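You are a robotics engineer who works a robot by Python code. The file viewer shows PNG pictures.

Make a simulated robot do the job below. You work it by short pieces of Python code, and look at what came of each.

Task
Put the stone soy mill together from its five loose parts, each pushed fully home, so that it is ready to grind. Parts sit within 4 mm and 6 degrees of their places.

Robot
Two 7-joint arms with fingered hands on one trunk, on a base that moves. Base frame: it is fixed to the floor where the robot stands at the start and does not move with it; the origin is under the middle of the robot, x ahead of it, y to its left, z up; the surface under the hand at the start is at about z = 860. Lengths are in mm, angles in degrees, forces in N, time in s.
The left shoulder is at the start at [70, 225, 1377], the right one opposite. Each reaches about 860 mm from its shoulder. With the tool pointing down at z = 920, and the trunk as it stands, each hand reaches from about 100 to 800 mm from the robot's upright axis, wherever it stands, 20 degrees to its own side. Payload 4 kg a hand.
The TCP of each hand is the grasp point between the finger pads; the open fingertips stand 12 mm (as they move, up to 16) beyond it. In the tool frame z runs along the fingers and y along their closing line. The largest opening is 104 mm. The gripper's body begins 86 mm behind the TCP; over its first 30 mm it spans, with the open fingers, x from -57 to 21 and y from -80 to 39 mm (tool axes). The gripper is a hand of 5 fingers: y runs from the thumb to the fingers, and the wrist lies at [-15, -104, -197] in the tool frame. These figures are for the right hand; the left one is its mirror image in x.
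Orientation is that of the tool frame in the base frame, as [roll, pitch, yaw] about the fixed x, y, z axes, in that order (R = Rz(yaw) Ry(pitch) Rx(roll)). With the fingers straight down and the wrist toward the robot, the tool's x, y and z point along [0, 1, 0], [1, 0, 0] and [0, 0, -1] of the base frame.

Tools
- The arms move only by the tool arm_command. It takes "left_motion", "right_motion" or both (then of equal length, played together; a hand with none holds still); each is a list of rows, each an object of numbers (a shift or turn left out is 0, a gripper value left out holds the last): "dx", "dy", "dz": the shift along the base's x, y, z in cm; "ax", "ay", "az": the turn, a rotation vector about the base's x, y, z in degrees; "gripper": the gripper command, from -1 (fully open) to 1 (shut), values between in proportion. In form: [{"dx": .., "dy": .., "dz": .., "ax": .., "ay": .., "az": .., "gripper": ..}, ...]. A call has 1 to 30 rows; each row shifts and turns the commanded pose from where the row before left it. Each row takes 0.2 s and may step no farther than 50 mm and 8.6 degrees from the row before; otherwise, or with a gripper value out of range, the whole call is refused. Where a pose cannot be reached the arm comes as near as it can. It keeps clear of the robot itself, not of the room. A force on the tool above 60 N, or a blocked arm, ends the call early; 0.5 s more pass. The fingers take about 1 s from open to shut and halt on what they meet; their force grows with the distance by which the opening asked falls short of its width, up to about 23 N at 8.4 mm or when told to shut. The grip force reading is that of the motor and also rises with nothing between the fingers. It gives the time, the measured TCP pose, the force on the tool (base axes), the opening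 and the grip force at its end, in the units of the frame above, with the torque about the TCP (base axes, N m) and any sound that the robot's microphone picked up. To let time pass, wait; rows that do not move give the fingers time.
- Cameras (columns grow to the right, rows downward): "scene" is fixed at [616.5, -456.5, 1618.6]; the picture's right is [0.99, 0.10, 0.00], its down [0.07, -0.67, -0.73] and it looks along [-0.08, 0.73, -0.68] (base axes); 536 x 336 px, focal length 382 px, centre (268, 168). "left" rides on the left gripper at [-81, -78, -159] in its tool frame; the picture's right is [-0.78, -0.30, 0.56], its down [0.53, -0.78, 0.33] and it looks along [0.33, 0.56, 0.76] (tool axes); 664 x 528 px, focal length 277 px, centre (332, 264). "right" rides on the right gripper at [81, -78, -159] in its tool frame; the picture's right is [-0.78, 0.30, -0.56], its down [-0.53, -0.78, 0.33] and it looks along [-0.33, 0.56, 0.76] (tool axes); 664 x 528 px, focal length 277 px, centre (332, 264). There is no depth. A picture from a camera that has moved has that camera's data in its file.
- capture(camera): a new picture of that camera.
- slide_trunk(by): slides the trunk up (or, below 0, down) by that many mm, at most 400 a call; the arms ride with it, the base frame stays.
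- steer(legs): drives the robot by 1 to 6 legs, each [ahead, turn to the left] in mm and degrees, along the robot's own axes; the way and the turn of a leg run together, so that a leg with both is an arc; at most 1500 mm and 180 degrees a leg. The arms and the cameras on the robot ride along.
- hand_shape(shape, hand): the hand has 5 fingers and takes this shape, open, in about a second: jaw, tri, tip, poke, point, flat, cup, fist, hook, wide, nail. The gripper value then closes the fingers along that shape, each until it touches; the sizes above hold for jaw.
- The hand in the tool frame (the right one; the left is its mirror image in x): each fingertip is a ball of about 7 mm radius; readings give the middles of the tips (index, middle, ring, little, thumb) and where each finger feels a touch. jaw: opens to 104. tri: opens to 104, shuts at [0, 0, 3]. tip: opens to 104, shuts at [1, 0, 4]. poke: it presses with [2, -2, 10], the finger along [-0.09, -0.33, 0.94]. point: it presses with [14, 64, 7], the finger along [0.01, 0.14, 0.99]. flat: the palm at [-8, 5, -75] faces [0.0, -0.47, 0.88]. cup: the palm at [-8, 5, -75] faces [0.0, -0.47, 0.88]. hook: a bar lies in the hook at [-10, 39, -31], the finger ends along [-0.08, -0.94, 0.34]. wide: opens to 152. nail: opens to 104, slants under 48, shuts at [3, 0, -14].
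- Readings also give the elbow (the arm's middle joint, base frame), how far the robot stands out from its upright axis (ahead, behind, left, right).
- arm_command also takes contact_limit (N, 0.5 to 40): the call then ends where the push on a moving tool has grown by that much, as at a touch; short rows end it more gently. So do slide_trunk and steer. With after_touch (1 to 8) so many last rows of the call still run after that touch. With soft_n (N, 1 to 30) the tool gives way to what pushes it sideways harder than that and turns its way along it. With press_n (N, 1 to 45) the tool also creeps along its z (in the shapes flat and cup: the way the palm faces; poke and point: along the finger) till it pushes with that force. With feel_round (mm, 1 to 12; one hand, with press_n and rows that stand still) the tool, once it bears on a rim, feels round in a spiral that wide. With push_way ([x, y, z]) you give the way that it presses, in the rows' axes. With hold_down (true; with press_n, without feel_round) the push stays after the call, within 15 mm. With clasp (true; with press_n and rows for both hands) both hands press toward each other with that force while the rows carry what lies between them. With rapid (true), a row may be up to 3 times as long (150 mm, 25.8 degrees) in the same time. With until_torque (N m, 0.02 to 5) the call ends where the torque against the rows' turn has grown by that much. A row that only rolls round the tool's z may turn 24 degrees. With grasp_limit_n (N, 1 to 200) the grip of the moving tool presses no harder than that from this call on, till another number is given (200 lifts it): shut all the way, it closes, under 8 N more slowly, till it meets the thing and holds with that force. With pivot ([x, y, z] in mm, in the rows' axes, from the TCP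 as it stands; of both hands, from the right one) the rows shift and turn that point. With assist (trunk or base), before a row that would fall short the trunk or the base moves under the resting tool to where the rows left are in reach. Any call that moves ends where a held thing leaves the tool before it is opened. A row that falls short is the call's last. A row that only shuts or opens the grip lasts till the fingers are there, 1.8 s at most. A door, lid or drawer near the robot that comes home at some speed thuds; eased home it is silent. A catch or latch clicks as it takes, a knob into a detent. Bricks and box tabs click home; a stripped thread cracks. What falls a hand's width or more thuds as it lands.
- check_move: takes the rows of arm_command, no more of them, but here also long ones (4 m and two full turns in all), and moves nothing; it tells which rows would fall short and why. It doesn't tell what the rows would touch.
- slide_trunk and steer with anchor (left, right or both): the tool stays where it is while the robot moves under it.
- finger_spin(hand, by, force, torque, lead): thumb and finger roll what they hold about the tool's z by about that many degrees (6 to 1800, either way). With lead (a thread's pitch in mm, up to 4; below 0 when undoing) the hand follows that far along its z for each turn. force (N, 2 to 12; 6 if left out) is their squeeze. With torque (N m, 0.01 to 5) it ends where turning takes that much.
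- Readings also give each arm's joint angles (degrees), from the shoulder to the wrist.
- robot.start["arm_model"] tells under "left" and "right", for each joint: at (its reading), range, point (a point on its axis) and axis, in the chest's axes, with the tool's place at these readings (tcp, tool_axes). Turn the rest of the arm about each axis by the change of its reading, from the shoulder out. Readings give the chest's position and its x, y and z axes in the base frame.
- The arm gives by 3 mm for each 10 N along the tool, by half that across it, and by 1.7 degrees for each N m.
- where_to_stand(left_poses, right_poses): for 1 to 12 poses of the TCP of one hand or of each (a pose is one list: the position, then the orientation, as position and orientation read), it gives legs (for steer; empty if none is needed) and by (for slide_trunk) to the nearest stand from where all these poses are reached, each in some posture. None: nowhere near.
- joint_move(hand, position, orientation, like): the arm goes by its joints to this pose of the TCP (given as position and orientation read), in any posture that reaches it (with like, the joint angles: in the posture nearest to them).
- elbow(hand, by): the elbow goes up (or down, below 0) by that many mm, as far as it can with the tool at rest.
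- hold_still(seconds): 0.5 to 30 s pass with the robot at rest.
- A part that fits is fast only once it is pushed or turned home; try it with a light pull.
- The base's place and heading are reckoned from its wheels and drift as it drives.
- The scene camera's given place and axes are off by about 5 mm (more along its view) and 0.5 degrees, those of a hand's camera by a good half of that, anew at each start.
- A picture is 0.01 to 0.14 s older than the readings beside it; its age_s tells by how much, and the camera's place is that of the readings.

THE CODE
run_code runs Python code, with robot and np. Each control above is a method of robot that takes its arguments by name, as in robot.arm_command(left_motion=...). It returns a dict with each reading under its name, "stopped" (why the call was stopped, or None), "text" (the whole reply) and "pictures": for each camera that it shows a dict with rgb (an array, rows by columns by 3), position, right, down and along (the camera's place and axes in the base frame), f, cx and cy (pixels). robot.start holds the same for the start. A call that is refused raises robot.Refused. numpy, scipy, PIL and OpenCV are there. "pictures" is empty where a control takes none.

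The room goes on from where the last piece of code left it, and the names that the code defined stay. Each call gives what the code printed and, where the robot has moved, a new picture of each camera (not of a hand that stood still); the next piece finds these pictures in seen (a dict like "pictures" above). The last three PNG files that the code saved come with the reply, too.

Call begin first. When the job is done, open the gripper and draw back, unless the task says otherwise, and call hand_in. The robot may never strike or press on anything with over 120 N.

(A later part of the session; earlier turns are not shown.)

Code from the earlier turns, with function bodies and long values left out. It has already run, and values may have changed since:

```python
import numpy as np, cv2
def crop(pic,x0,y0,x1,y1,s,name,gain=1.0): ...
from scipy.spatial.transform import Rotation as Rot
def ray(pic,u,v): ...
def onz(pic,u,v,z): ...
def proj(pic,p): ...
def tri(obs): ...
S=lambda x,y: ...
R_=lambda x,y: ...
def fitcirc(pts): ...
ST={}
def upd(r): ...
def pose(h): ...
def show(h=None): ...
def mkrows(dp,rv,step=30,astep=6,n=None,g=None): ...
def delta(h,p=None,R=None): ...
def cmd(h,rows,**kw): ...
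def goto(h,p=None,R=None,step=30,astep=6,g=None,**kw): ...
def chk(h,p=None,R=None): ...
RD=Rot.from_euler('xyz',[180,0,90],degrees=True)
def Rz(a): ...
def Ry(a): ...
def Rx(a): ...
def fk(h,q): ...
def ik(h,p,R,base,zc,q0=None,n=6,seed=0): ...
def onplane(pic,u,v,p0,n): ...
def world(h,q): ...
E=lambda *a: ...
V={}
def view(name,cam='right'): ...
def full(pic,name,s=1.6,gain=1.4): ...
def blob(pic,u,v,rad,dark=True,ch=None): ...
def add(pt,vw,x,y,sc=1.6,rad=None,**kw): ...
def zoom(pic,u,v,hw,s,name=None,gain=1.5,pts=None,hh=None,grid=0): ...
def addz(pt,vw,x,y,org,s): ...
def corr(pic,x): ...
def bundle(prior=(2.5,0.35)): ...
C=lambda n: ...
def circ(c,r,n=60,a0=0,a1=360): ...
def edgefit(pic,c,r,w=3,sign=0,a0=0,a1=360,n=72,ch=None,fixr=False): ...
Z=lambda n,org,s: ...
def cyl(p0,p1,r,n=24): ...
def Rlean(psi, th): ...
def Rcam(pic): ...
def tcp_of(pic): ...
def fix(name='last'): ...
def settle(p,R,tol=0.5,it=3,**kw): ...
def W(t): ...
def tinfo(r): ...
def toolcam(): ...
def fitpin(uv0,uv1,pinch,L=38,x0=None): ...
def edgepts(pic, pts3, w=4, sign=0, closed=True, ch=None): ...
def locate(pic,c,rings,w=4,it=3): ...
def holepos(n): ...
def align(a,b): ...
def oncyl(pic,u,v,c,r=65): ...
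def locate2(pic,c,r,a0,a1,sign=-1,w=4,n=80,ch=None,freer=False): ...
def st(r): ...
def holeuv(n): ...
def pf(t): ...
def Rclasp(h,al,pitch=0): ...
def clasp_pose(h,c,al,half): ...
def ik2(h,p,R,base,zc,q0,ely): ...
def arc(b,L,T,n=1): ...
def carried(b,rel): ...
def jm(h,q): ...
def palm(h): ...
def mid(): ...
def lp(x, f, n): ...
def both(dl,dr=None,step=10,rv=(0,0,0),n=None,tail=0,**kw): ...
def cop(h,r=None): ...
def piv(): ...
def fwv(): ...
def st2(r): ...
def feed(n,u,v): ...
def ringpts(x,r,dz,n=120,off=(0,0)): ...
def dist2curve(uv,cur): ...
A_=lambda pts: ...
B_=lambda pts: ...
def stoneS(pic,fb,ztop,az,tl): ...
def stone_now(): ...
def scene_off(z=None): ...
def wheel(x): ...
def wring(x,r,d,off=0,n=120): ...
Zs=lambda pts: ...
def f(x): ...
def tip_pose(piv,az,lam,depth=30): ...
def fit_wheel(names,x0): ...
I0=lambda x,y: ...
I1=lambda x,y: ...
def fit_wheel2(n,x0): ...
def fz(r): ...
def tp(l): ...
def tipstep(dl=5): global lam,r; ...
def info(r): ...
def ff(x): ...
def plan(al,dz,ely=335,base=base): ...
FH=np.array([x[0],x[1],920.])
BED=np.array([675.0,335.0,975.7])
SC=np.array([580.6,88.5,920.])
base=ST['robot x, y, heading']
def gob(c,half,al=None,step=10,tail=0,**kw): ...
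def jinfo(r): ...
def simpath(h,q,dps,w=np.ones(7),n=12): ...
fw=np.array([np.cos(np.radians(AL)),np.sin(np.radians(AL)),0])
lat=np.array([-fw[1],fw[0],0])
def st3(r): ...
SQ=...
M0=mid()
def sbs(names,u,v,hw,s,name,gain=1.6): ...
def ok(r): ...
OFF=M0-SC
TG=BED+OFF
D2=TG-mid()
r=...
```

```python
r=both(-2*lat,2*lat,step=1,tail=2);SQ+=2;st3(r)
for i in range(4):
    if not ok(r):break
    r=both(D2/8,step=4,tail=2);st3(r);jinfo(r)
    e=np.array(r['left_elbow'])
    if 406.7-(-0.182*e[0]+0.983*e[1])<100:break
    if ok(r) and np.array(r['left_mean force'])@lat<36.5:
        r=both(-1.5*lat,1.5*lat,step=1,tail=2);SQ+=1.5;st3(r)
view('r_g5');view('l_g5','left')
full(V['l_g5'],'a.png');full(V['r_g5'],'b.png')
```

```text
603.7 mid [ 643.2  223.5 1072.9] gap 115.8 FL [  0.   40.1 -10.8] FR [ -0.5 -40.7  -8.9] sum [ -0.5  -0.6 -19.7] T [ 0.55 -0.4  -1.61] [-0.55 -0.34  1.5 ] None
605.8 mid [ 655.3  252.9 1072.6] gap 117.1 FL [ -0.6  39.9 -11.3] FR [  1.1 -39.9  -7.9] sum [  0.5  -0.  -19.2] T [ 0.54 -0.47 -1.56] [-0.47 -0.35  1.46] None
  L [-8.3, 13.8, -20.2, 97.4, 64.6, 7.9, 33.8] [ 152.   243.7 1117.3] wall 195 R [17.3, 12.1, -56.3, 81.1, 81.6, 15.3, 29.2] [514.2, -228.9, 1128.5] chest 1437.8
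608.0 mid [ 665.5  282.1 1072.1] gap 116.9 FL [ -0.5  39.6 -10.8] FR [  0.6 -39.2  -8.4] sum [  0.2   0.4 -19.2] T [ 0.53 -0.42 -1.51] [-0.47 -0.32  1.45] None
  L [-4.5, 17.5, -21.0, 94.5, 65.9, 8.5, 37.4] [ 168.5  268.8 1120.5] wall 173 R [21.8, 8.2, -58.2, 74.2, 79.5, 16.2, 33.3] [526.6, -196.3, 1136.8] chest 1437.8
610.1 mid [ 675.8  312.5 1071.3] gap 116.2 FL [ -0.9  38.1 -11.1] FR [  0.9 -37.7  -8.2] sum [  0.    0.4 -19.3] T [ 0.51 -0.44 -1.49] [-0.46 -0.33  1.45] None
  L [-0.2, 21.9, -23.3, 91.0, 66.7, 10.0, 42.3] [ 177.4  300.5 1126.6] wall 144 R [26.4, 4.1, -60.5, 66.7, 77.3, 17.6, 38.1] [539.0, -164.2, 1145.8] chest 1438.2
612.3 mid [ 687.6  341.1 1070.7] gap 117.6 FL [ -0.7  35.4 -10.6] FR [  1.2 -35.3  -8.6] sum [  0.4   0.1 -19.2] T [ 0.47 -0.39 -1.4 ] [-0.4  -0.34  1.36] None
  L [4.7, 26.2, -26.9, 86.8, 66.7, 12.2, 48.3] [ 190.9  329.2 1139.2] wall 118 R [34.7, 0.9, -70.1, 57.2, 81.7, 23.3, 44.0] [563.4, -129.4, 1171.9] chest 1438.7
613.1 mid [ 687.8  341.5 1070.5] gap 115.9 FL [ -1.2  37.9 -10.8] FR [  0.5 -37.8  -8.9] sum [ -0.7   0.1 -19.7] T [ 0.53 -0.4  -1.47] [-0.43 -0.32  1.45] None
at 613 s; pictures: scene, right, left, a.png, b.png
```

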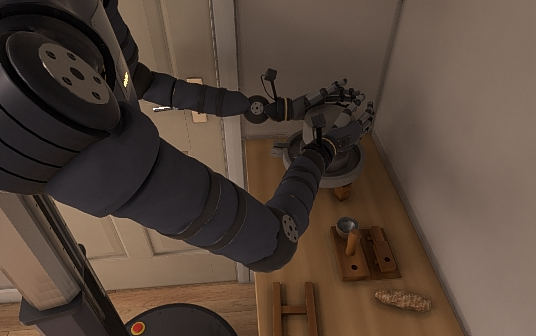

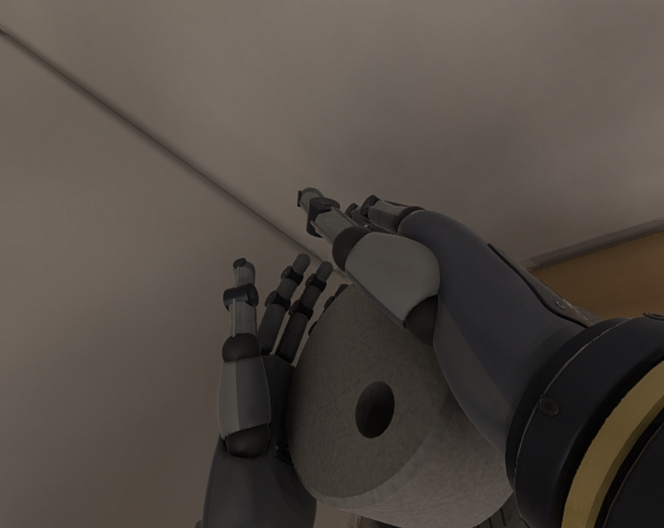

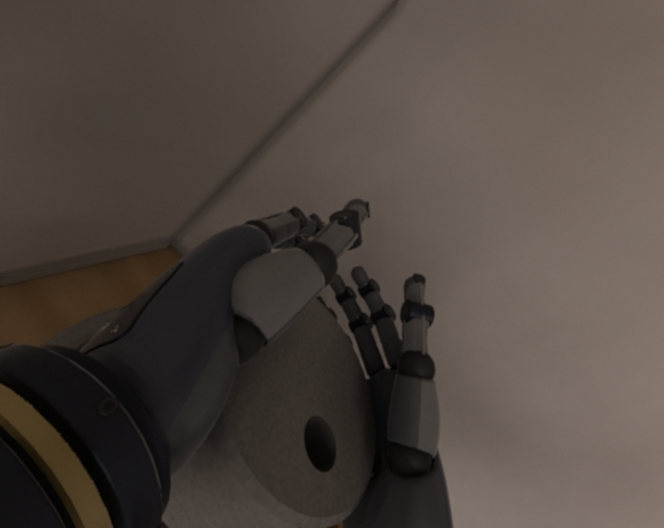

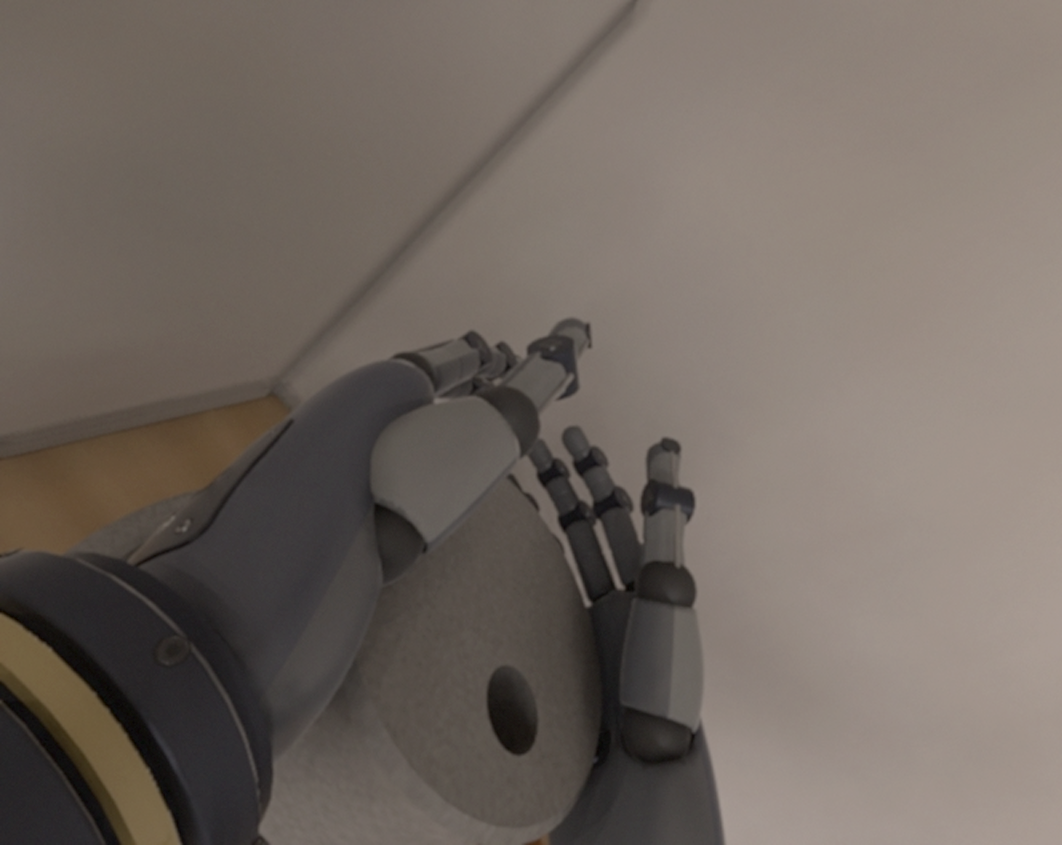

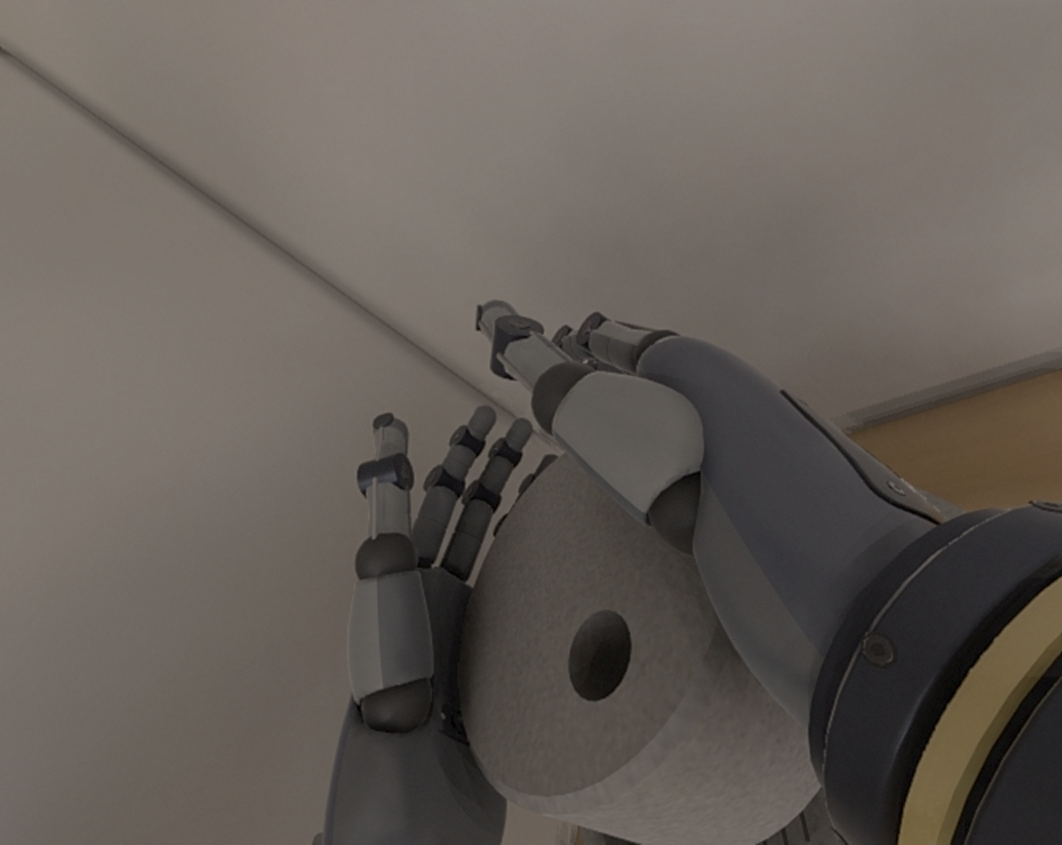

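```python
from scipy import ndimage as ndi
def holec(pic,u,v,hw=42):
    g=cv2.GaussianBlur(pic['rgb'].astype(float).mean(2),(0,0),1.0)
    # radial edge search + ellipse fit
    c=np.array([u,v],float)
    for it in range(2):
        P=[]
        for a in np.radians(np.arange(0,360,6)):
            rr=np.arange(8,36,0.2);xy=c+np.c_[rr*np.cos(a),rr*np.sin(a)]
            val=ndi.map_coordinates(g,[xy[:,1]-.5,xy[:,0]-.5],order=1);P.append(xy[np.argmax(np.convolve(np.gradient(val),np.hanning(7),'same'))])
        P=np.array(P,np.float32)
        el=cv2.fitEllipse(P)
        for k in range(3):
            (cx,cy),(A,B),th=el;t=np.radians(th);q=(P-[cx,cy])@np.array([[np.cos(t),-np.sin(t)],[np.sin(t),np.cos(t)]])
            e=abs(np.hypot(q[:,0]/(A/2),q[:,1]/(B/2))-1);keep=e<=np.percentile(e,75);el=cv2.fitEllipse(P[keep])
        c=np.array(el[0])
    return c,el,P[keep]
HT={}
for k in [0,2,3,4,5]:
    pr=C('r_g%d'%k);pl=V['l_g%d'%k]
    cr,er,_=holec(pr,372,408);cl,el_,_=holec(pl,323,443)
    p,res=tri([(pr,*cr),(pl,*cl)]);HT[k]=p
    print(k,cr.round(1),np.round(er[1],1),cl.round(1),np.round(el_[1],1),p,res)
print('FH',FH)
pin,res=tri([(C('rr'),400+34.5,372+36.5),(V['ll'],188+45.5,382+36.5)]);print('pin',pin,res)
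def camR(p): return Rot.from_matrix(np.array([p['right'],p['down'],p['along']]).T)
for k in [2,3,4,5]:
    print(k,[(np.array([fw,lat,[0,0,1]])@(camR(V[h+'_g%d'%k])*camR(V[h+'_g0']).inv()).as_rotvec(degrees=True)).round(2) for h in 'lr'])
```

```text
0 [370.1 407.3] [36.1 57.4] [326.6 441.2] [30.9 58. ] [560.6  58.9 921. ] [[2.9, 6.4], [2.5, -5.9]]
2 [371.5 407.9] [35.  57.1] [325.2 442.4] [31.1 58.1] [561.5  60.7 930.9] [[2.5, 5.5], [2.2, -5.3]]
3 [372.4 408.2] [35.5 56.7] [324.7 442.5] [31.3 58.2] [ 566.1   70.4 1070.8] [[2.6, 5.8], [2.3, -5.5]]
4 [373.4 408.8] [35.6 56.7] [323.4 444.5] [31.4 58.2] [ 611.1  188.7 1070.7] [[2.3, 5.0], [2.1, -4.8]]
5 [374.9 409.7] [37.7 58. ] [320.2 444. ] [30.3 57. ] [ 658.1  305.7 1064.8] [[2.1, 4.7], [1.9, -4.4]]
FH [559.75  60.98 920.  ]
pin [ 673.9  332.3 1003.3] [[1.6, 2.8], [1.7, -2.8]]
2 [array([-0.92, -0.33, -0.57]), array([ 0.44, -0.23,  0.37])]
3 [array([-0.98, -0.33, -0.61]), array([ 0.39, -0.14,  0.32])]
4 [array([-1.09, -0.23, -0.37]), array([ 0.65, -0.09, -0.04])]
5 [array([-0.8 ,  0.05, -0.29]), array([ 0.69,  0.17, -0.22])]
at 613 s; pictures: none, as the robot has not moved
```

```python
r=both(np.array([-2.7,0,-5.]),step=2,tail=2);st3(r)
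def load(r): return -(r['left_mean force'][2]+r['right_mean force'][2])
for i in range(8):
    r=both(np.array([0,0,-2.]),step=2,tail=3);st3(r)
    if load(r)<14 or r['stopped']:break
```

```text
614.2 mid [ 685.8  342.  1065.5] gap 116.5 FL [ -1.1  37.9 -11.1] FR [  1.  -37.7  -9.4] sum [ -0.    0.2 -20.5] T [ 0.52 -0.42 -1.4 ] [-0.36 -0.34  1.44] None
615.1 mid [ 685.4  341.5 1063.8] gap 117.6 FL [ -0.3  37.7 -10.1] FR [  0.8 -37.7  -9.1] sum [  0.5  -0.  -19.3] T [ 0.54 -0.39 -1.47] [-0.43 -0.29  1.45] None
616.0 mid [ 685.8  341.6 1061.8] gap 115.6 FL [ -0.7  37.3 -10.4] FR [  0.4 -37.7  -8.9] sum [ -0.3  -0.5 -19.3] T [ 0.52 -0.37 -1.44] [-0.42 -0.3   1.41] None
616.9 mid [ 685.9  341.1 1059.7] gap 116.0 FL [ -0.7  37.4 -10.3] FR [  0.5 -37.7  -9. ] sum [ -0.2  -0.3 -19.3] T [ 0.53 -0.38 -1.45] [-0.37 -0.34  1.48] None
617.8 mid [ 686.   340.6 1056.9] gap 117.5 FL [ -0.5  37.5 -10.1] FR [  0.8 -37.7  -9.2] sum [  0.3  -0.2 -19.3] T [ 0.46 -0.39 -1.39] [-0.37 -0.31  1.44] None
618.7 mid [ 686.4  340.8 1055.3] gap 118.6 FL [ -0.8  37.5 -10.4] FR [  0.2 -37.6  -8.4] sum [ -0.6  -0.1 -18.8] T [ 0.52 -0.37 -1.41] [-0.38 -0.3   1.42] None
619.6 mid [ 686.1  341.2 1053.6] gap 119.1 FL [ -0.8  37.  -10.3] FR [  0.2 -37.6  -9. ] sum [ -0.5  -0.5 -19.4] T [ 0.5  -0.34 -1.39] [-0.43 -0.3   1.4 ] None
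620.5 mid [ 685.8  341.1 1050.1] gap 115.2 FL [ -0.7  37.4 -10.3] FR [  0.4 -37.4  -8.8] sum [ -0.3  -0.1 -19.1] T [ 0.49 -0.36 -1.42] [-0.42 -0.29  1.42] None
621.4 mid [ 685.6  341.1 1048.3] gap 116.0 FL [ -1.2  37.4 -10.6] FR [  0.5 -37.9  -8.4] sum [ -0.7  -0.5 -18.9] T [ 0.49 -0.34 -1.42] [-0.42 -0.27  1.41] None
at 621 s; pictures: scene, right, left
```

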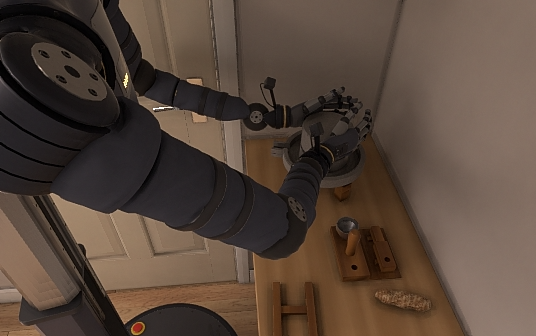

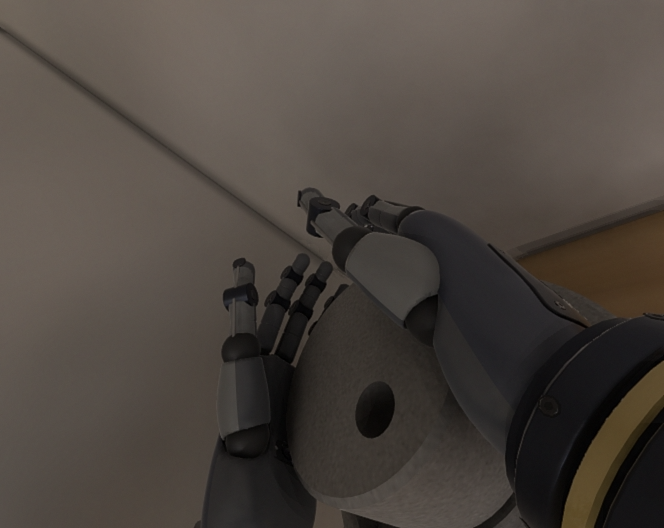

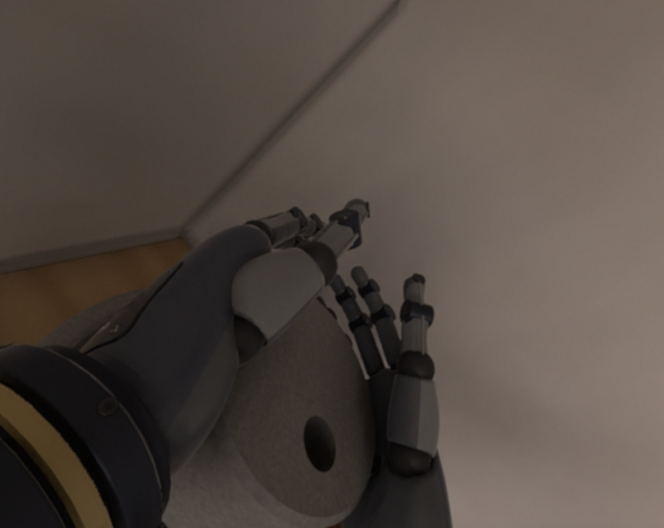

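```python
for i in range(12):
    r=both(np.array([0,0,-2.]),step=2,tail=3);st3(r)
    if load(r)<2 or r['stopped']:break
jinfo(r)
```

```text
622.3 mid [ 685.9  340.8 1047. ] gap 114.9 FL [ -0.9  37.7 -10.1] FR [  0.5 -38.1  -8.7] sum [ -0.4  -0.4 -18.8] T [ 0.58 -0.41 -1.39] [-0.38 -0.3   1.44] None
623.2 mid [ 685.7  341.  1044.5] gap 118.3 FL [ -1.3  37.5 -10. ] FR [ -0.7 -37.4  -8.6] sum [ -2.1   0.1 -18.6] T [ 0.51 -0.31 -1.36] [-0.43 -0.25  1.38] None
624.1 mid [ 685.3  340.7 1043.5] gap 116.4 FL [-0.3 37.1 -9.8] FR [ -0.2 -37.5  -5.6] sum [ -0.5  -0.4 -15.4] T [ 0.48 -0.32 -1.35] [-0.66 -0.1   1.39] None
625.0 mid [ 684.4  342.2 1043.2] gap 116.3 FL [ 0.2 37.9 -9.1] FR [ -1.2 -38.6  -2. ] sum [ -1.   -0.7 -11.1] T [ 0.51 -0.21 -1.47] [-0.99  0.1   1.45] None
625.9 mid [ 684.4  342.3 1043.1] gap 116.3 FL [-0.  38.1 -7.1] FR [ -0.3 -38.7   1. ] sum [-0.4 -0.6 -6.1] T [ 0.63 -0.14 -1.4 ] [-1.11  0.17  1.45] None
626.8 mid [ 685.   341.1 1043.3] gap 116.7 FL [-0.2 37.  -3.8] FR [ -0.3 -38.1   3. ] sum [-0.5 -1.1 -0.8] T [ 0.76 -0.07 -1.35] [-1.25  0.23  1.43] None
  L [7.5, 28.0, -33.5, 80.7, 63.0, 18.6, 55.5] [ 199.5  340.9 1146.7] wall 108 R [41.3, -0.8, -86.2, 49.1, 89.6, 32.2, 50.8] [585.9, -112.9, 1187.4] chest 1436.9
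at 627 s; pictures: scene, right, left
```

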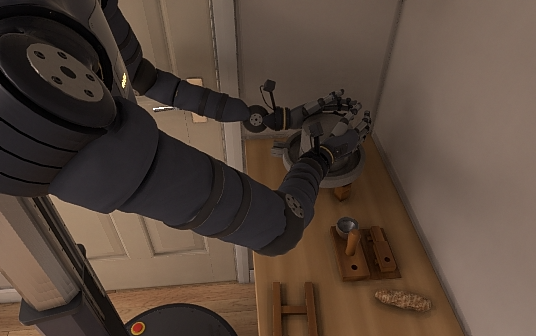

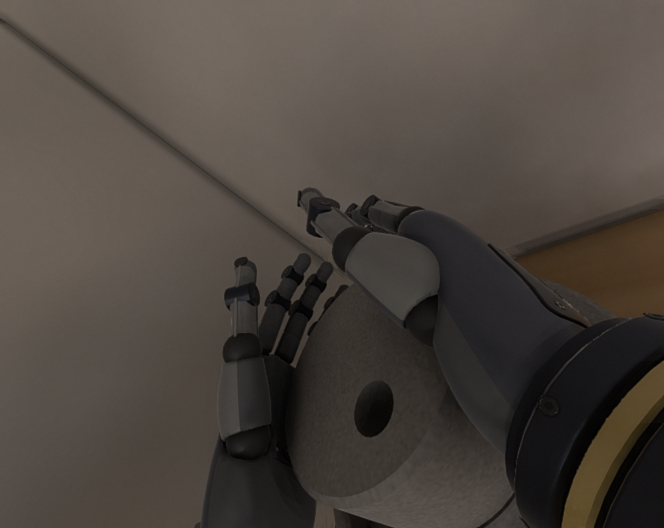

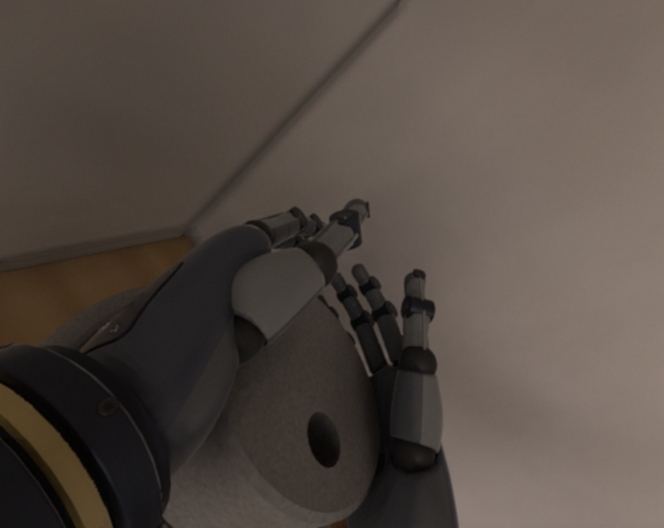

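```python
for d_ in [7,7,7,7,6,6]:
    r=both(d_*lat,-d_*lat,step=3,tail=2);st3(r)
    e=np.array(r['left_elbow'])
    if r['stopped'] or 406.7-(-0.182*e[0]+0.983*e[1])<85:break
jinfo(r)
view('r_g6');view('l_g6','left')
full(V['l_g6'],'a.png');full(V['r_g6'],'b.png')
for h in ['left','right']: print(simpath(h,ST[h+'_joint angles'],[np.array([0,0,40.])]*3,n=4))
```

```text
627.9 mid [ 685.5  341.1 1042.4] gap 117.8 FL [-0.1 26.2 -2. ] FR [  2.  -27.    1.8] sum [ 1.9 -0.8 -0.2] T [ 0.67 -0.03 -0.98] [-0.9   0.1   1.18] None
629.0 mid [ 685.1  341.5 1043.2] gap 118.7 FL [-0.2 16.1 -1.4] FR [  3.8 -17.3  -0.2] sum [ 3.6 -1.3 -1.6] T [ 0.48 -0.02 -0.66] [-0.59 -0.06  1.  ] None
630.1 mid [ 684.1  340.6 1043.5] gap 121.5 FL [ 1.2  5.8 -1.2] FR [ 2.9 -7.1 -0.4] sum [ 4.1 -1.4 -1.6] T [ 0.12 -0.07 -0.35] [-0.27 -0.11  0.53] None
631.4 mid [ 681.2  340.6 1043.5] gap 127.2 FL [-0.3  0.3 -0. ] FR [-0.2 -1.  -0.2] sum [-0.5 -0.7 -0.3] T [0. 0. 0.] [-0.04 -0.02  0.02] None
632.3 mid [ 681.6  340.6 1044.7] gap 137.1 FL [-0.3 -0.3  0. ] FR [-0.1 -0.1 -0.5] sum [-0.4 -0.3 -0.5] T [0.01 0.   0.01] [ 0.    0.02 -0.03] None
633.2 mid [ 681.6  341.  1043.8] gap 150.6 FL [-0.2  0.3 -0.3] FR [-0.4  0.4 -0. ] sum [-0.7  0.7 -0.3] T [ 0.    0.02 -0.02] [-0.05  0.01  0.01] None
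  L [6.6, 29.9, -33.4, 81.1, 63.0, 20.8, 58.8] [ 191.4  345.4 1149.3] wall 102 R [40.2, 1.7, -84.9, 52.0, 88.3, 33.6, 52.8] [585.8, -123.9, 1186.9] chest 1437.2
[(array([  2.,  27., -23.,  90.,  68.,  11.,  48.]), 116), (array([-2., 15., -7., 97., 67., -6., 38.]), 177), (array([ -2.,   6.,   3., 104.,  55., -19.,  42.]), 225)]
[(array([ 40.,   5., -79.,  63.,  98.,  29.,  38.]), 658), (array([ 40.,   8., -76.,  72., 110.,  27.,  23.]), 672), (array([ 43.,  10., -76.,  79., 124.,  29.,  11.]), 681)]
at 633 s; pictures: scene, right, left, a.png, b.png
```

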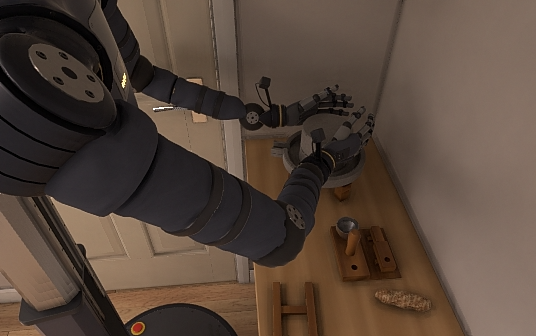

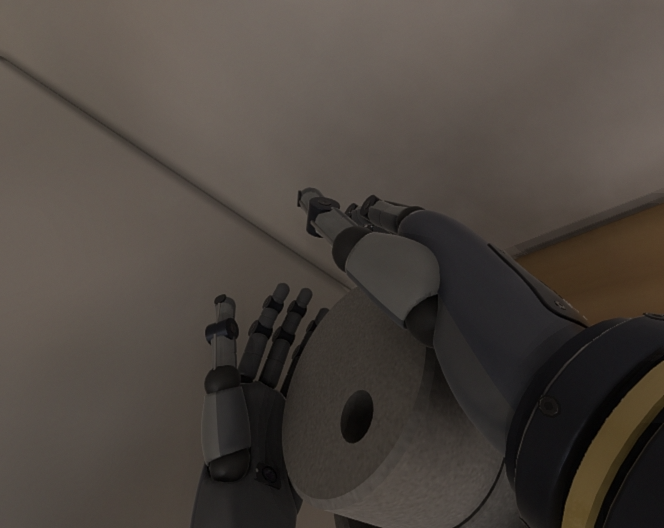

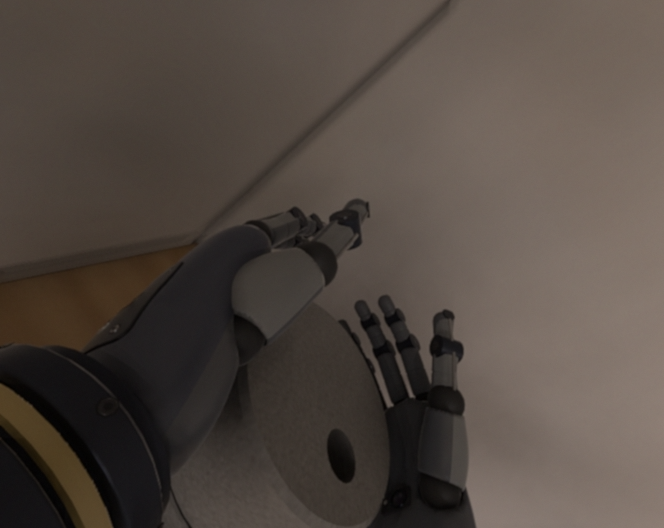

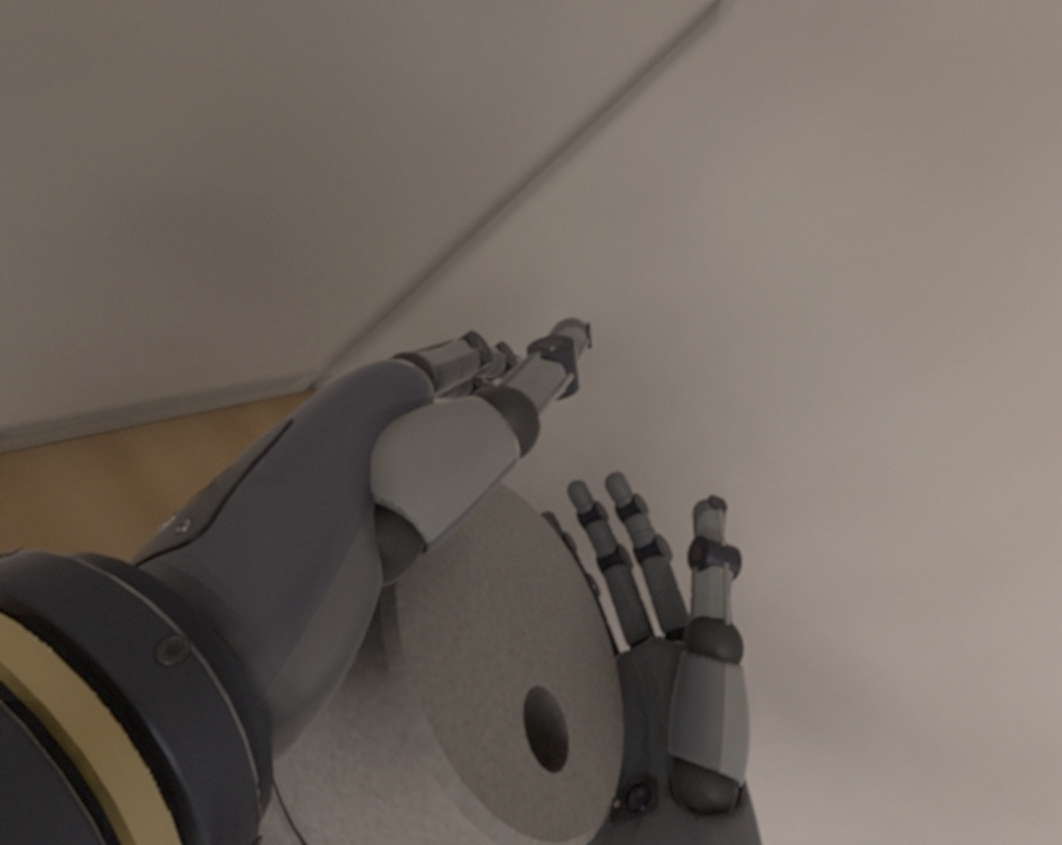

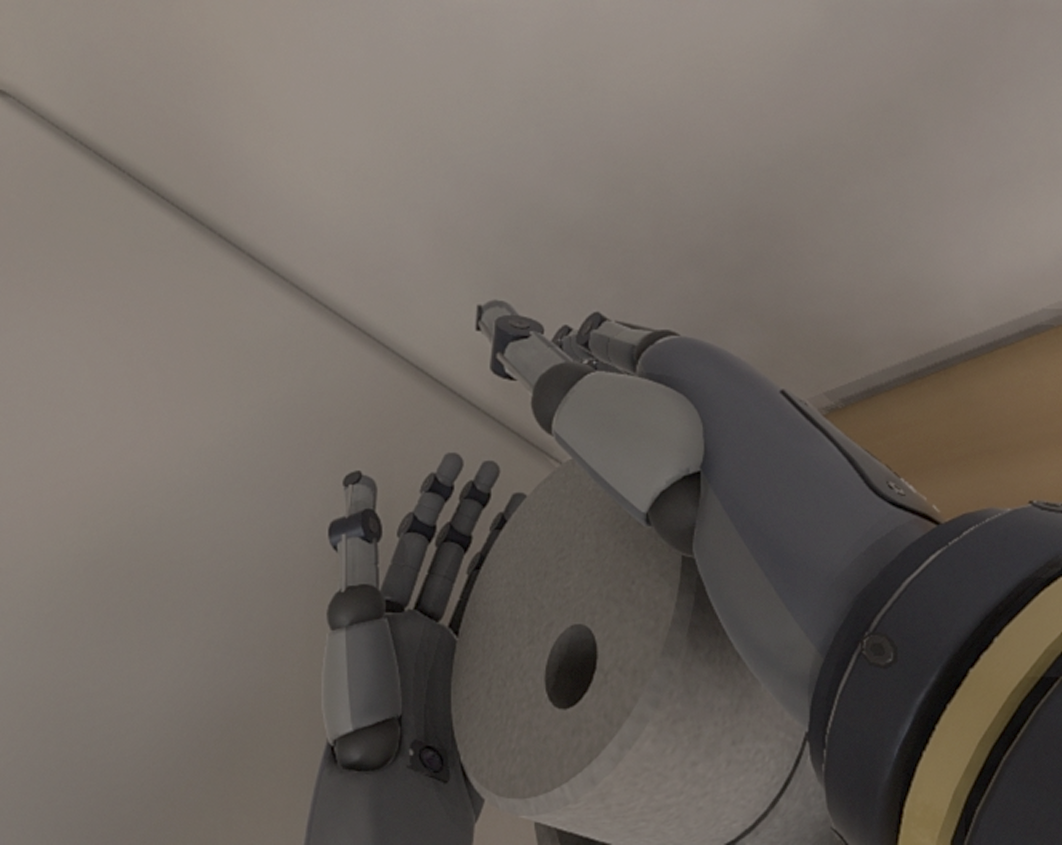

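```python
for i in range(3):
    r=both(np.array([0,0,25.]),step=6);st3(r);jinfo(r)
    if r['stopped']:break
if not r['stopped']:
    for i in range(3):
        r=both(np.array([-35,-55,0.]),step=12);st3(r);jinfo(r)
        if r['stopped']:break
view('l_a','left');full(V['l_a'],'a.png')
```

```text
634.6 mid [ 681.5  341.1 1069.9] gap 150.0 FL [-0.2 -0.1 -0.1] FR [-0.7 -0.4  0.3] sum [-0.9 -0.5  0.2] T [0.03 0.   0.03] [-0.03 -0.   -0.02] None
  L [3.6, 28.8, -27.0, 87.1, 66.1, 14.7, 52.7] [ 179.   338.6 1147.2] wall 106 R [40.6, 4.4, -82.7, 59.3, 95.0, 31.5, 44.0] [595.8, -139.7, 1187.1] chest 1437.7
636.0 mid [ 681.9  340.1 1094. ] gap 152.1 FL [-0.4  0.3  0.8] FR [-0.8  0.3  0. ] sum [-1.2  0.6  0.8] T [ 0.02 -0.04  0.03] [-0.01 -0.01  0.  ] None
  L [1.0, 25.4, -19.8, 91.7, 68.3, 7.8, 46.2] [ 175.3  319.1 1138.2] wall 125 R [40.3, 6.3, -79.4, 65.3, 101.1, 29.2, 35.2] [599.9, -148.9, 1189.4] chest 1437.7
637.4 mid [ 681.3  341.3 1119.8] gap 151.2 FL [-0.2 -0.1 -0.1] FR [ 0.4 -0.5  0.4] sum [ 0.2 -0.6  0.3] T [ 0.03  0.05 -0.01] [-0.01  0.04 -0.02] None
  L [-1.6, 17.6, -9.1, 96.7, 66.3, -3.5, 40.8] [ 176.5  278.8 1123.5] wall 165 R [40.5, 7.7, -77.1, 70.7, 108.9, 28.0, 25.9] [602.3, -157.9, 1192.2] chest 1437.7
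639.2 mid [ 645.6  286.3 1118. ] gap 150.4 FL [ 0.4  0.8 -0.6] FR [-0.3  0.1 -0.3] sum [ 0.1  0.9 -0.9] T [ 0.01 -0.01 -0.01] [ 0.   -0.01  0.  ] None
  L [-11.4, 9.6, -6.4, 105.9, 60.0, -5.8, 38.2] [ 147.7  218.4 1115.1] wall 219 R [35.6, 17.0, -78.7, 86.4, 113.7, 32.9, 17.8] [596.9, -214.4, 1178.9] chest 1437.5
640.9 mid [ 611.4  229.8 1118.8] gap 150.5 FL [-0.3 -0.3  0.1] FR [-0.4  0.   0.9] sum [-0.7 -0.3  1. ] T [-0.01  0.02 -0.01] [-0.02 -0.01  0.01] None
  L [-20.7, 5.3, -9.1, 113.1, 56.3, -3.5, 35.4] [ 108.5  172.5 1124.3] wall 257 R [31.0, 25.5, -80.6, 98.6, 113.0, 37.4, 15.2] [591.6, -272.0, 1176.5] chest 1437.8
642.5 mid [ 575.7  175.3 1120.6] gap 148.4 FL [0.1 0.  0.4] FR [-0.3  1.1 -0.7] sum [-0.2  1.1 -0.3] T [-0.01 -0.   -0.02] [-0.02  0.01  0.  ] None
  L [-29.3, 4.2, -15.0, 117.9, 53.5, 2.3, 32.8] [  70.   146.4 1144.7] wall 276 R [25.0, 33.3, -81.7, 108.8, 108.7, 40.7, 14.5] [574.9, -322.0, 1180.1] chest 1437.8
at 642 s; pictures: scene, right, left, a.png
```

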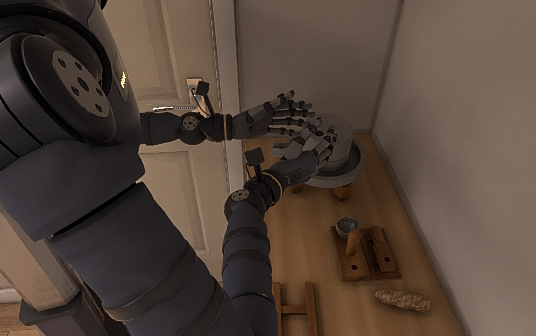

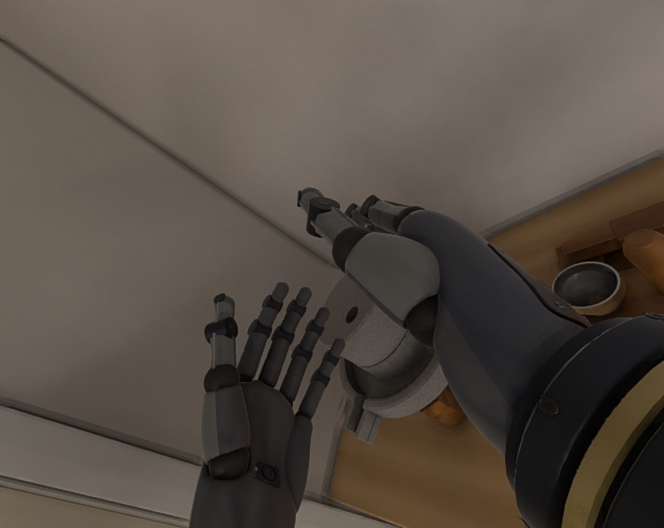

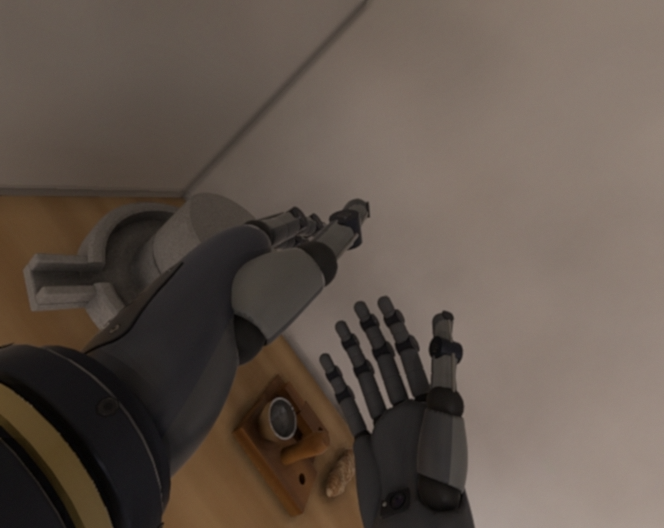

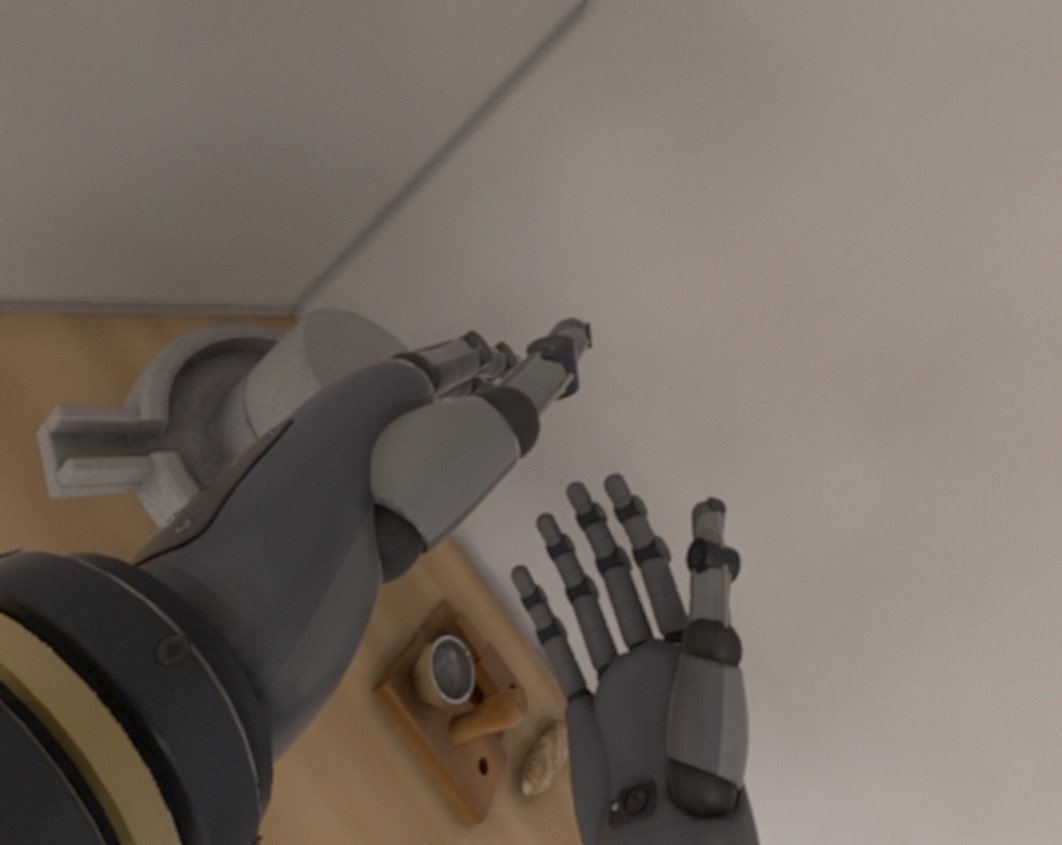

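```python
qL=np.array([4.9,17.4,-3.3,140,74,17,8]);q0=np.array(ST['left_joint angles'])
for t in np.linspace(0,1,5):
    t_,Rm,pts=world('left',q0*(1-t)+qL*t);print('   ',t_.round(),'elbow',pts[3].round(),'wrist',pts[5].round())
r=jm('left',qL)
for nm,p,psi in [('hole0',[654,307,1026],30),('hole1',[668,369,1026],30),('hole1',[668,369,1026],60),('pick',[824,80,882],12),('ins0',[707,190,1014],12),('ins1',[695,245,1014],12)]:
    print(nm,psi)
    for o in sorted(ik('right',p,Rz(psi)*RD,base,1440,q0=[50,20,-90,80,10,-80,80],n=6),key=lambda o:-o[0])[:3]:print('   ',o)
```

```text
[ 598.  200. 1128.] elbow [  70.  145. 1141.] wrist [ 375.  193. 1113.]
    [ 619.  255. 1234.] elbow [ 104.  183. 1124.] wrist [ 407.  236. 1167.]
    [ 615.  291. 1346.] elbow [ 140.  221. 1116.] wrist [ 426.  269. 1228.]
    [ 585.  310. 1453.] elbow [ 176.  259. 1117.] wrist [ 431.  292. 1292.]
    [ 533.  313. 1548.] elbow [ 212.  296. 1126.] wrist [ 422.  304. 1354.]
left stopped (left hand): the arm was blocked (forearm on something outside); the commanded pose is now the measured one [1.3, 35.8, -18.9, 134.4, 81.3, 36.1, 8.4] [155.5, 368.3, 1165.6] [516.0, 270.0, 487.0, 456.0]
hole0 30
    (17, array([ 55.,  -6., -85.,  71.,  18., -76.,  77.]), array([ 615.,  -64., 1253.]))
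    (15, array([  73.,   -8., -110.,   71., -141.,   67.,  -85.]), array([ 647.,  -36., 1339.]))
    (8, array([ 31., -15., -52.,  71., -12., -78.,  50.]), array([ 511.,  -60., 1178.]))
hole1 30
    (4, array([ 59., -19., -85.,  48.,  22., -66.,  73.]), array([ 5.810e+02, -1.000e+00,  1.282e+03]))
    (3, array([ 54., -20., -77.,  48.,  15., -68.,  68.]), array([ 569.,   -3., 1266.]))
    (3, array([  69.,  -20., -106.,   48., -138.,   61.,  -97.]), array([ 598.,   12., 1328.]))
hole1 60
    (12, array([ 59., -11., -83.,  54.,  35., -51.,  39.]), array([ 610.,  -34., 1277.]))
    (11, array([  71.,  -12., -105.,   54., -130.,   43., -129.]), array([ 631.,  -21., 1330.]))
pick 12
    (44, array([ 54.,  21., -99.,  66.,  19., -52.,  95.]), array([ 665., -208., 1250.]))
    (41, array([ 36.,  18., -66.,  66.,   5., -56.,  74.]), array([ 607., -223., 1187.]))
    (34, array([ 25.,  11., -42.,  66.,  -6., -56.,  57.]), array([ 552., -204., 1150.]))
ins0 12
    (28, array([ 51.,  10., -82.,  87.,  15., -87.,  89.]), array([ 644., -154., 1234.]))
    (28, array([ 51.,  10., -82.,  87.,  15., -87.,  89.]), array([ 644., -154., 1234.]))
    (17, array([  71.,    9., -108.,   87., -147.,   78.,  -72.]), array([ 688., -124., 1325.]))
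ins1 12
    (24, array([ 53.,   1., -84.,  76.,  16., -85.,  90.]), array([ 630.,  -98., 1245.]))
    (24, array([ 61.,   1., -95.,  76.,  26., -82.,  98.]), array([ 650.,  -89., 1280.]))
    (21, array([  72.,   -2., -110.,   76., -142.,   76.,  -72.]), array([ 666.,  -69., 1333.]))
at 644 s; pictures: scene, left
```

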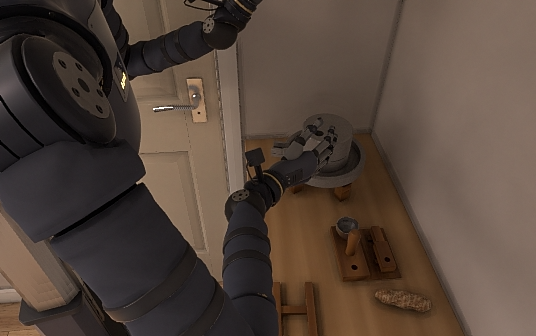

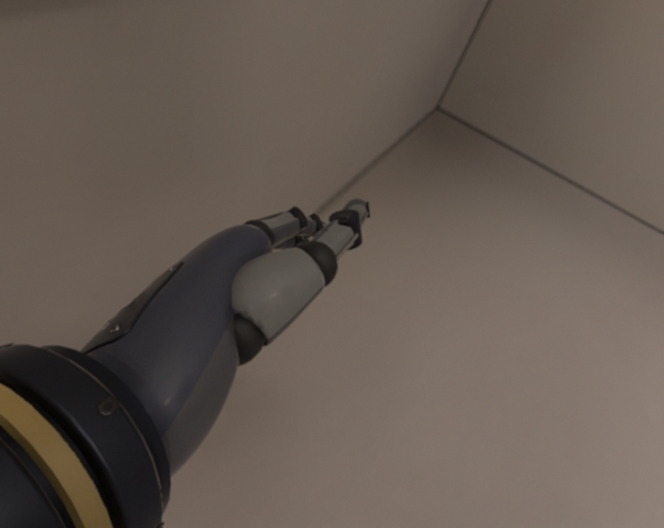

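```python
print(r['text'])
r=upd(robot.elbow(hand='left',by=-30));print(r['text'])
```

```text
time_s: 644.3
left_position: [576.3, 303.8, 1461.8]
left_orientation: [50.5, 39.4, 40.0]
left_contact_force: [-0.7, -0.5, 0.1]
left_ft_torque: [-0.02, -0.03, 0.02]
left_finger_gap: 16.0
left_finger_force: 0.1
left_shape: cup
left_fingertips: [[-14.6, 71.7, -5.6], [8.7, 79.9, 2.0], [34.8, 72.8, -5.1], [58.5, 54.6, -19.1], [-53.9, 40.2, -35.6]]
left_joint angles: [1.3, 35.8, -18.9, 134.4, 81.3, 36.1, 8.4]
left_elbow: [155.5, 368.3, 1165.6]
right_position: [603.1, 186.7, 1125.3]
right_orientation: [124.1, -89.9, 154.1]
right_contact_force: [-0.3, 0.7, 0.1]
right_ft_torque: [0.04, -0.03, -0.04]
right_finger_gap: 14.7
right_finger_force: 0.0
right_shape: cup
right_fingertips: [[15.4, 72.7, -5.5], [-9.5, 81.1, 1.3], [-35.0, 72.0, -5.1], [-59.1, 54.6, -19.8], [54.2, 41.0, -35.2]]
right_joint angles: [25.0, 33.3, -81.6, 108.8, 108.8, 40.7, 14.5]
right_elbow: [573.7, -318.6, 1177.0]
the left forearm leant on something, up to 45 N
trunk travel left (down, up): [-933.0, 7.0]
robot x, y, heading: [237.8, -47.7, 24.4]
stands out: [516.0, 270.0, 487.0, 456.0]
chest position: [237.2, -48.6, 1438.2]
chest axes: [[0.9116, 0.411, 0.0003], [-0.411, 0.9116, 0.0007], [0.0001, -0.0008, 1.0]]
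stops so far: 1
stopped (left hand): the arm was blocked (forearm on something outside); the commanded pose is now the measured one
time_s: 645.3
left_position: [576.0, 306.0, 1459.9]
left_orientation: [50.4, 39.6, 39.8]
left_contact_force: [0.4, -0.3, -0.4]
left_ft_torque: [0.0, -0.03, 0.0]
left_finger_gap: 16.0
left_finger_force: 0.1
left_shape: cup
left_fingertips: [[-14.6, 71.7, -5.6], [8.7, 79.9, 2.0], [34.8, 72.8, -5.1], [58.5, 54.6, -19.1], [-53.9, 40.2, -35.6]]
left_joint angles: [-2.2, 25.3, -11.7, 134.4, 72.5, 25.0, 13.9]
left_elbow: [161.5, 318.4, 1137.6]
right_position: [603.4, 187.2, 1127.1]
right_orientation: [158.0, -89.9, 120.1]
right_contact_force: [0.3, 0.2, 0.5]
right_ft_torque: [0.0, 0.01, -0.05]
right_finger_gap: 14.7
right_finger_force: 0.0
right_shape: cup
right_fingertips: [[15.4, 72.7, -5.5], [-9.9, 79.5, 1.1], [-35.0, 72.0, -5.1], [-59.1, 54.6, -19.8], [54.2, 41.0, -35.2]]
right_joint angles: [25.1, 33.2, -81.6, 108.7, 108.8, 40.7, 14.5]
right_elbow: [573.7, -318.6, 1177.0]
the left forearm leant on something, up to 4 N
trunk travel left (down, up): [-933.0, 7.0]
robot x, y, heading: [237.8, -47.7, 24.4]
stands out: [517.0, 270.0, 432.0, 455.0]
chest position: [237.8, -46.2, 1436.9]
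chest axes: [[0.9116, 0.4112, -0.0002], [-0.4112, 0.9116, -0.0004], [0.0001, 0.0005, 1.0]]
stops so far: 1
at 645 s; pictures: scene
```

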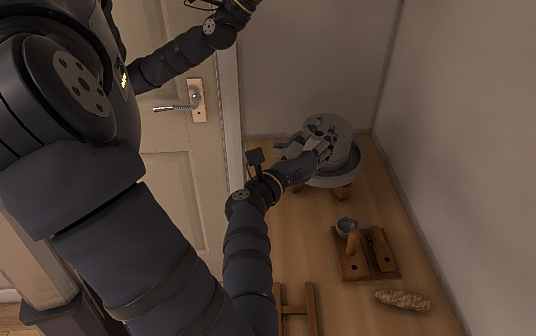

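```python
r=upd(robot.elbow(hand='left',by=-8));jinfo(r)
tL,RL,_=world('left',qL)
for i in range(3):
    dp,rv=delta('left',tL-np.array([0,12,10]),RL)
    r=cmd('left',mkrows(dp/(3-i),rv/(3-i),step=12,astep=3));jinfo(r);print(r['stopped'],r['stands out'])
    e=np.array(r['left_elbow'])
    if r['stopped'] or 406.7-(-0.182*e[0]+0.983*e[1])<125:break
for th in [15,-15]:
    R=Rz(55)*RD*Rx(th);print(th,R.apply([-0.09,-0.33,0.94]).round(2))
```

```text
L [-2.5, 23.4, -10.6, 134.5, 70.7, 22.9, 15.1] [ 162.1  305.2 1131.6] wall 136 R [25.1, 33.3, -81.6, 108.9, 109.0, 40.7, 14.2] [573.7, -318.6, 1177.0] chest 1438.3
  L [-1.0, 21.7, -9.3, 136.8, 70.9, 22.1, 12.6] [ 171.5  303.8 1129.6] wall 139 R [25.1, 33.3, -81.6, 108.9, 109.0, 40.7, 14.3] [573.7, -318.6, 1177.0] chest 1438.3
None [516.0, 270.0, 410.0, 456.0]
  L [0.7, 20.0, -8.0, 138.8, 70.9, 21.5, 10.2] [ 186.1  297.8 1126.7] wall 148 R [25.1, 33.3, -81.6, 108.9, 109.0, 40.7, 14.3] [573.7, -318.6, 1177.0] chest 1438.3
None [516.0, 270.0, 400.0, 456.0]
  L [3.7, 17.7, -6.2, 140.7, 72.3, 19.4, 7.3] [ 205.6  291.5 1126.4] wall 158 R [25.1, 33.3, -81.6, 108.9, 109.0, 40.7, 14.3] [573.7, -318.6, 1177.0] chest 1438.3
None [516.0, 270.0, 386.0, 456.0]
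15 [-0.25 -0.51 -0.82]
-15 [ 0.03 -0.11 -0.99]
at 649 s; pictures: scene, left
```

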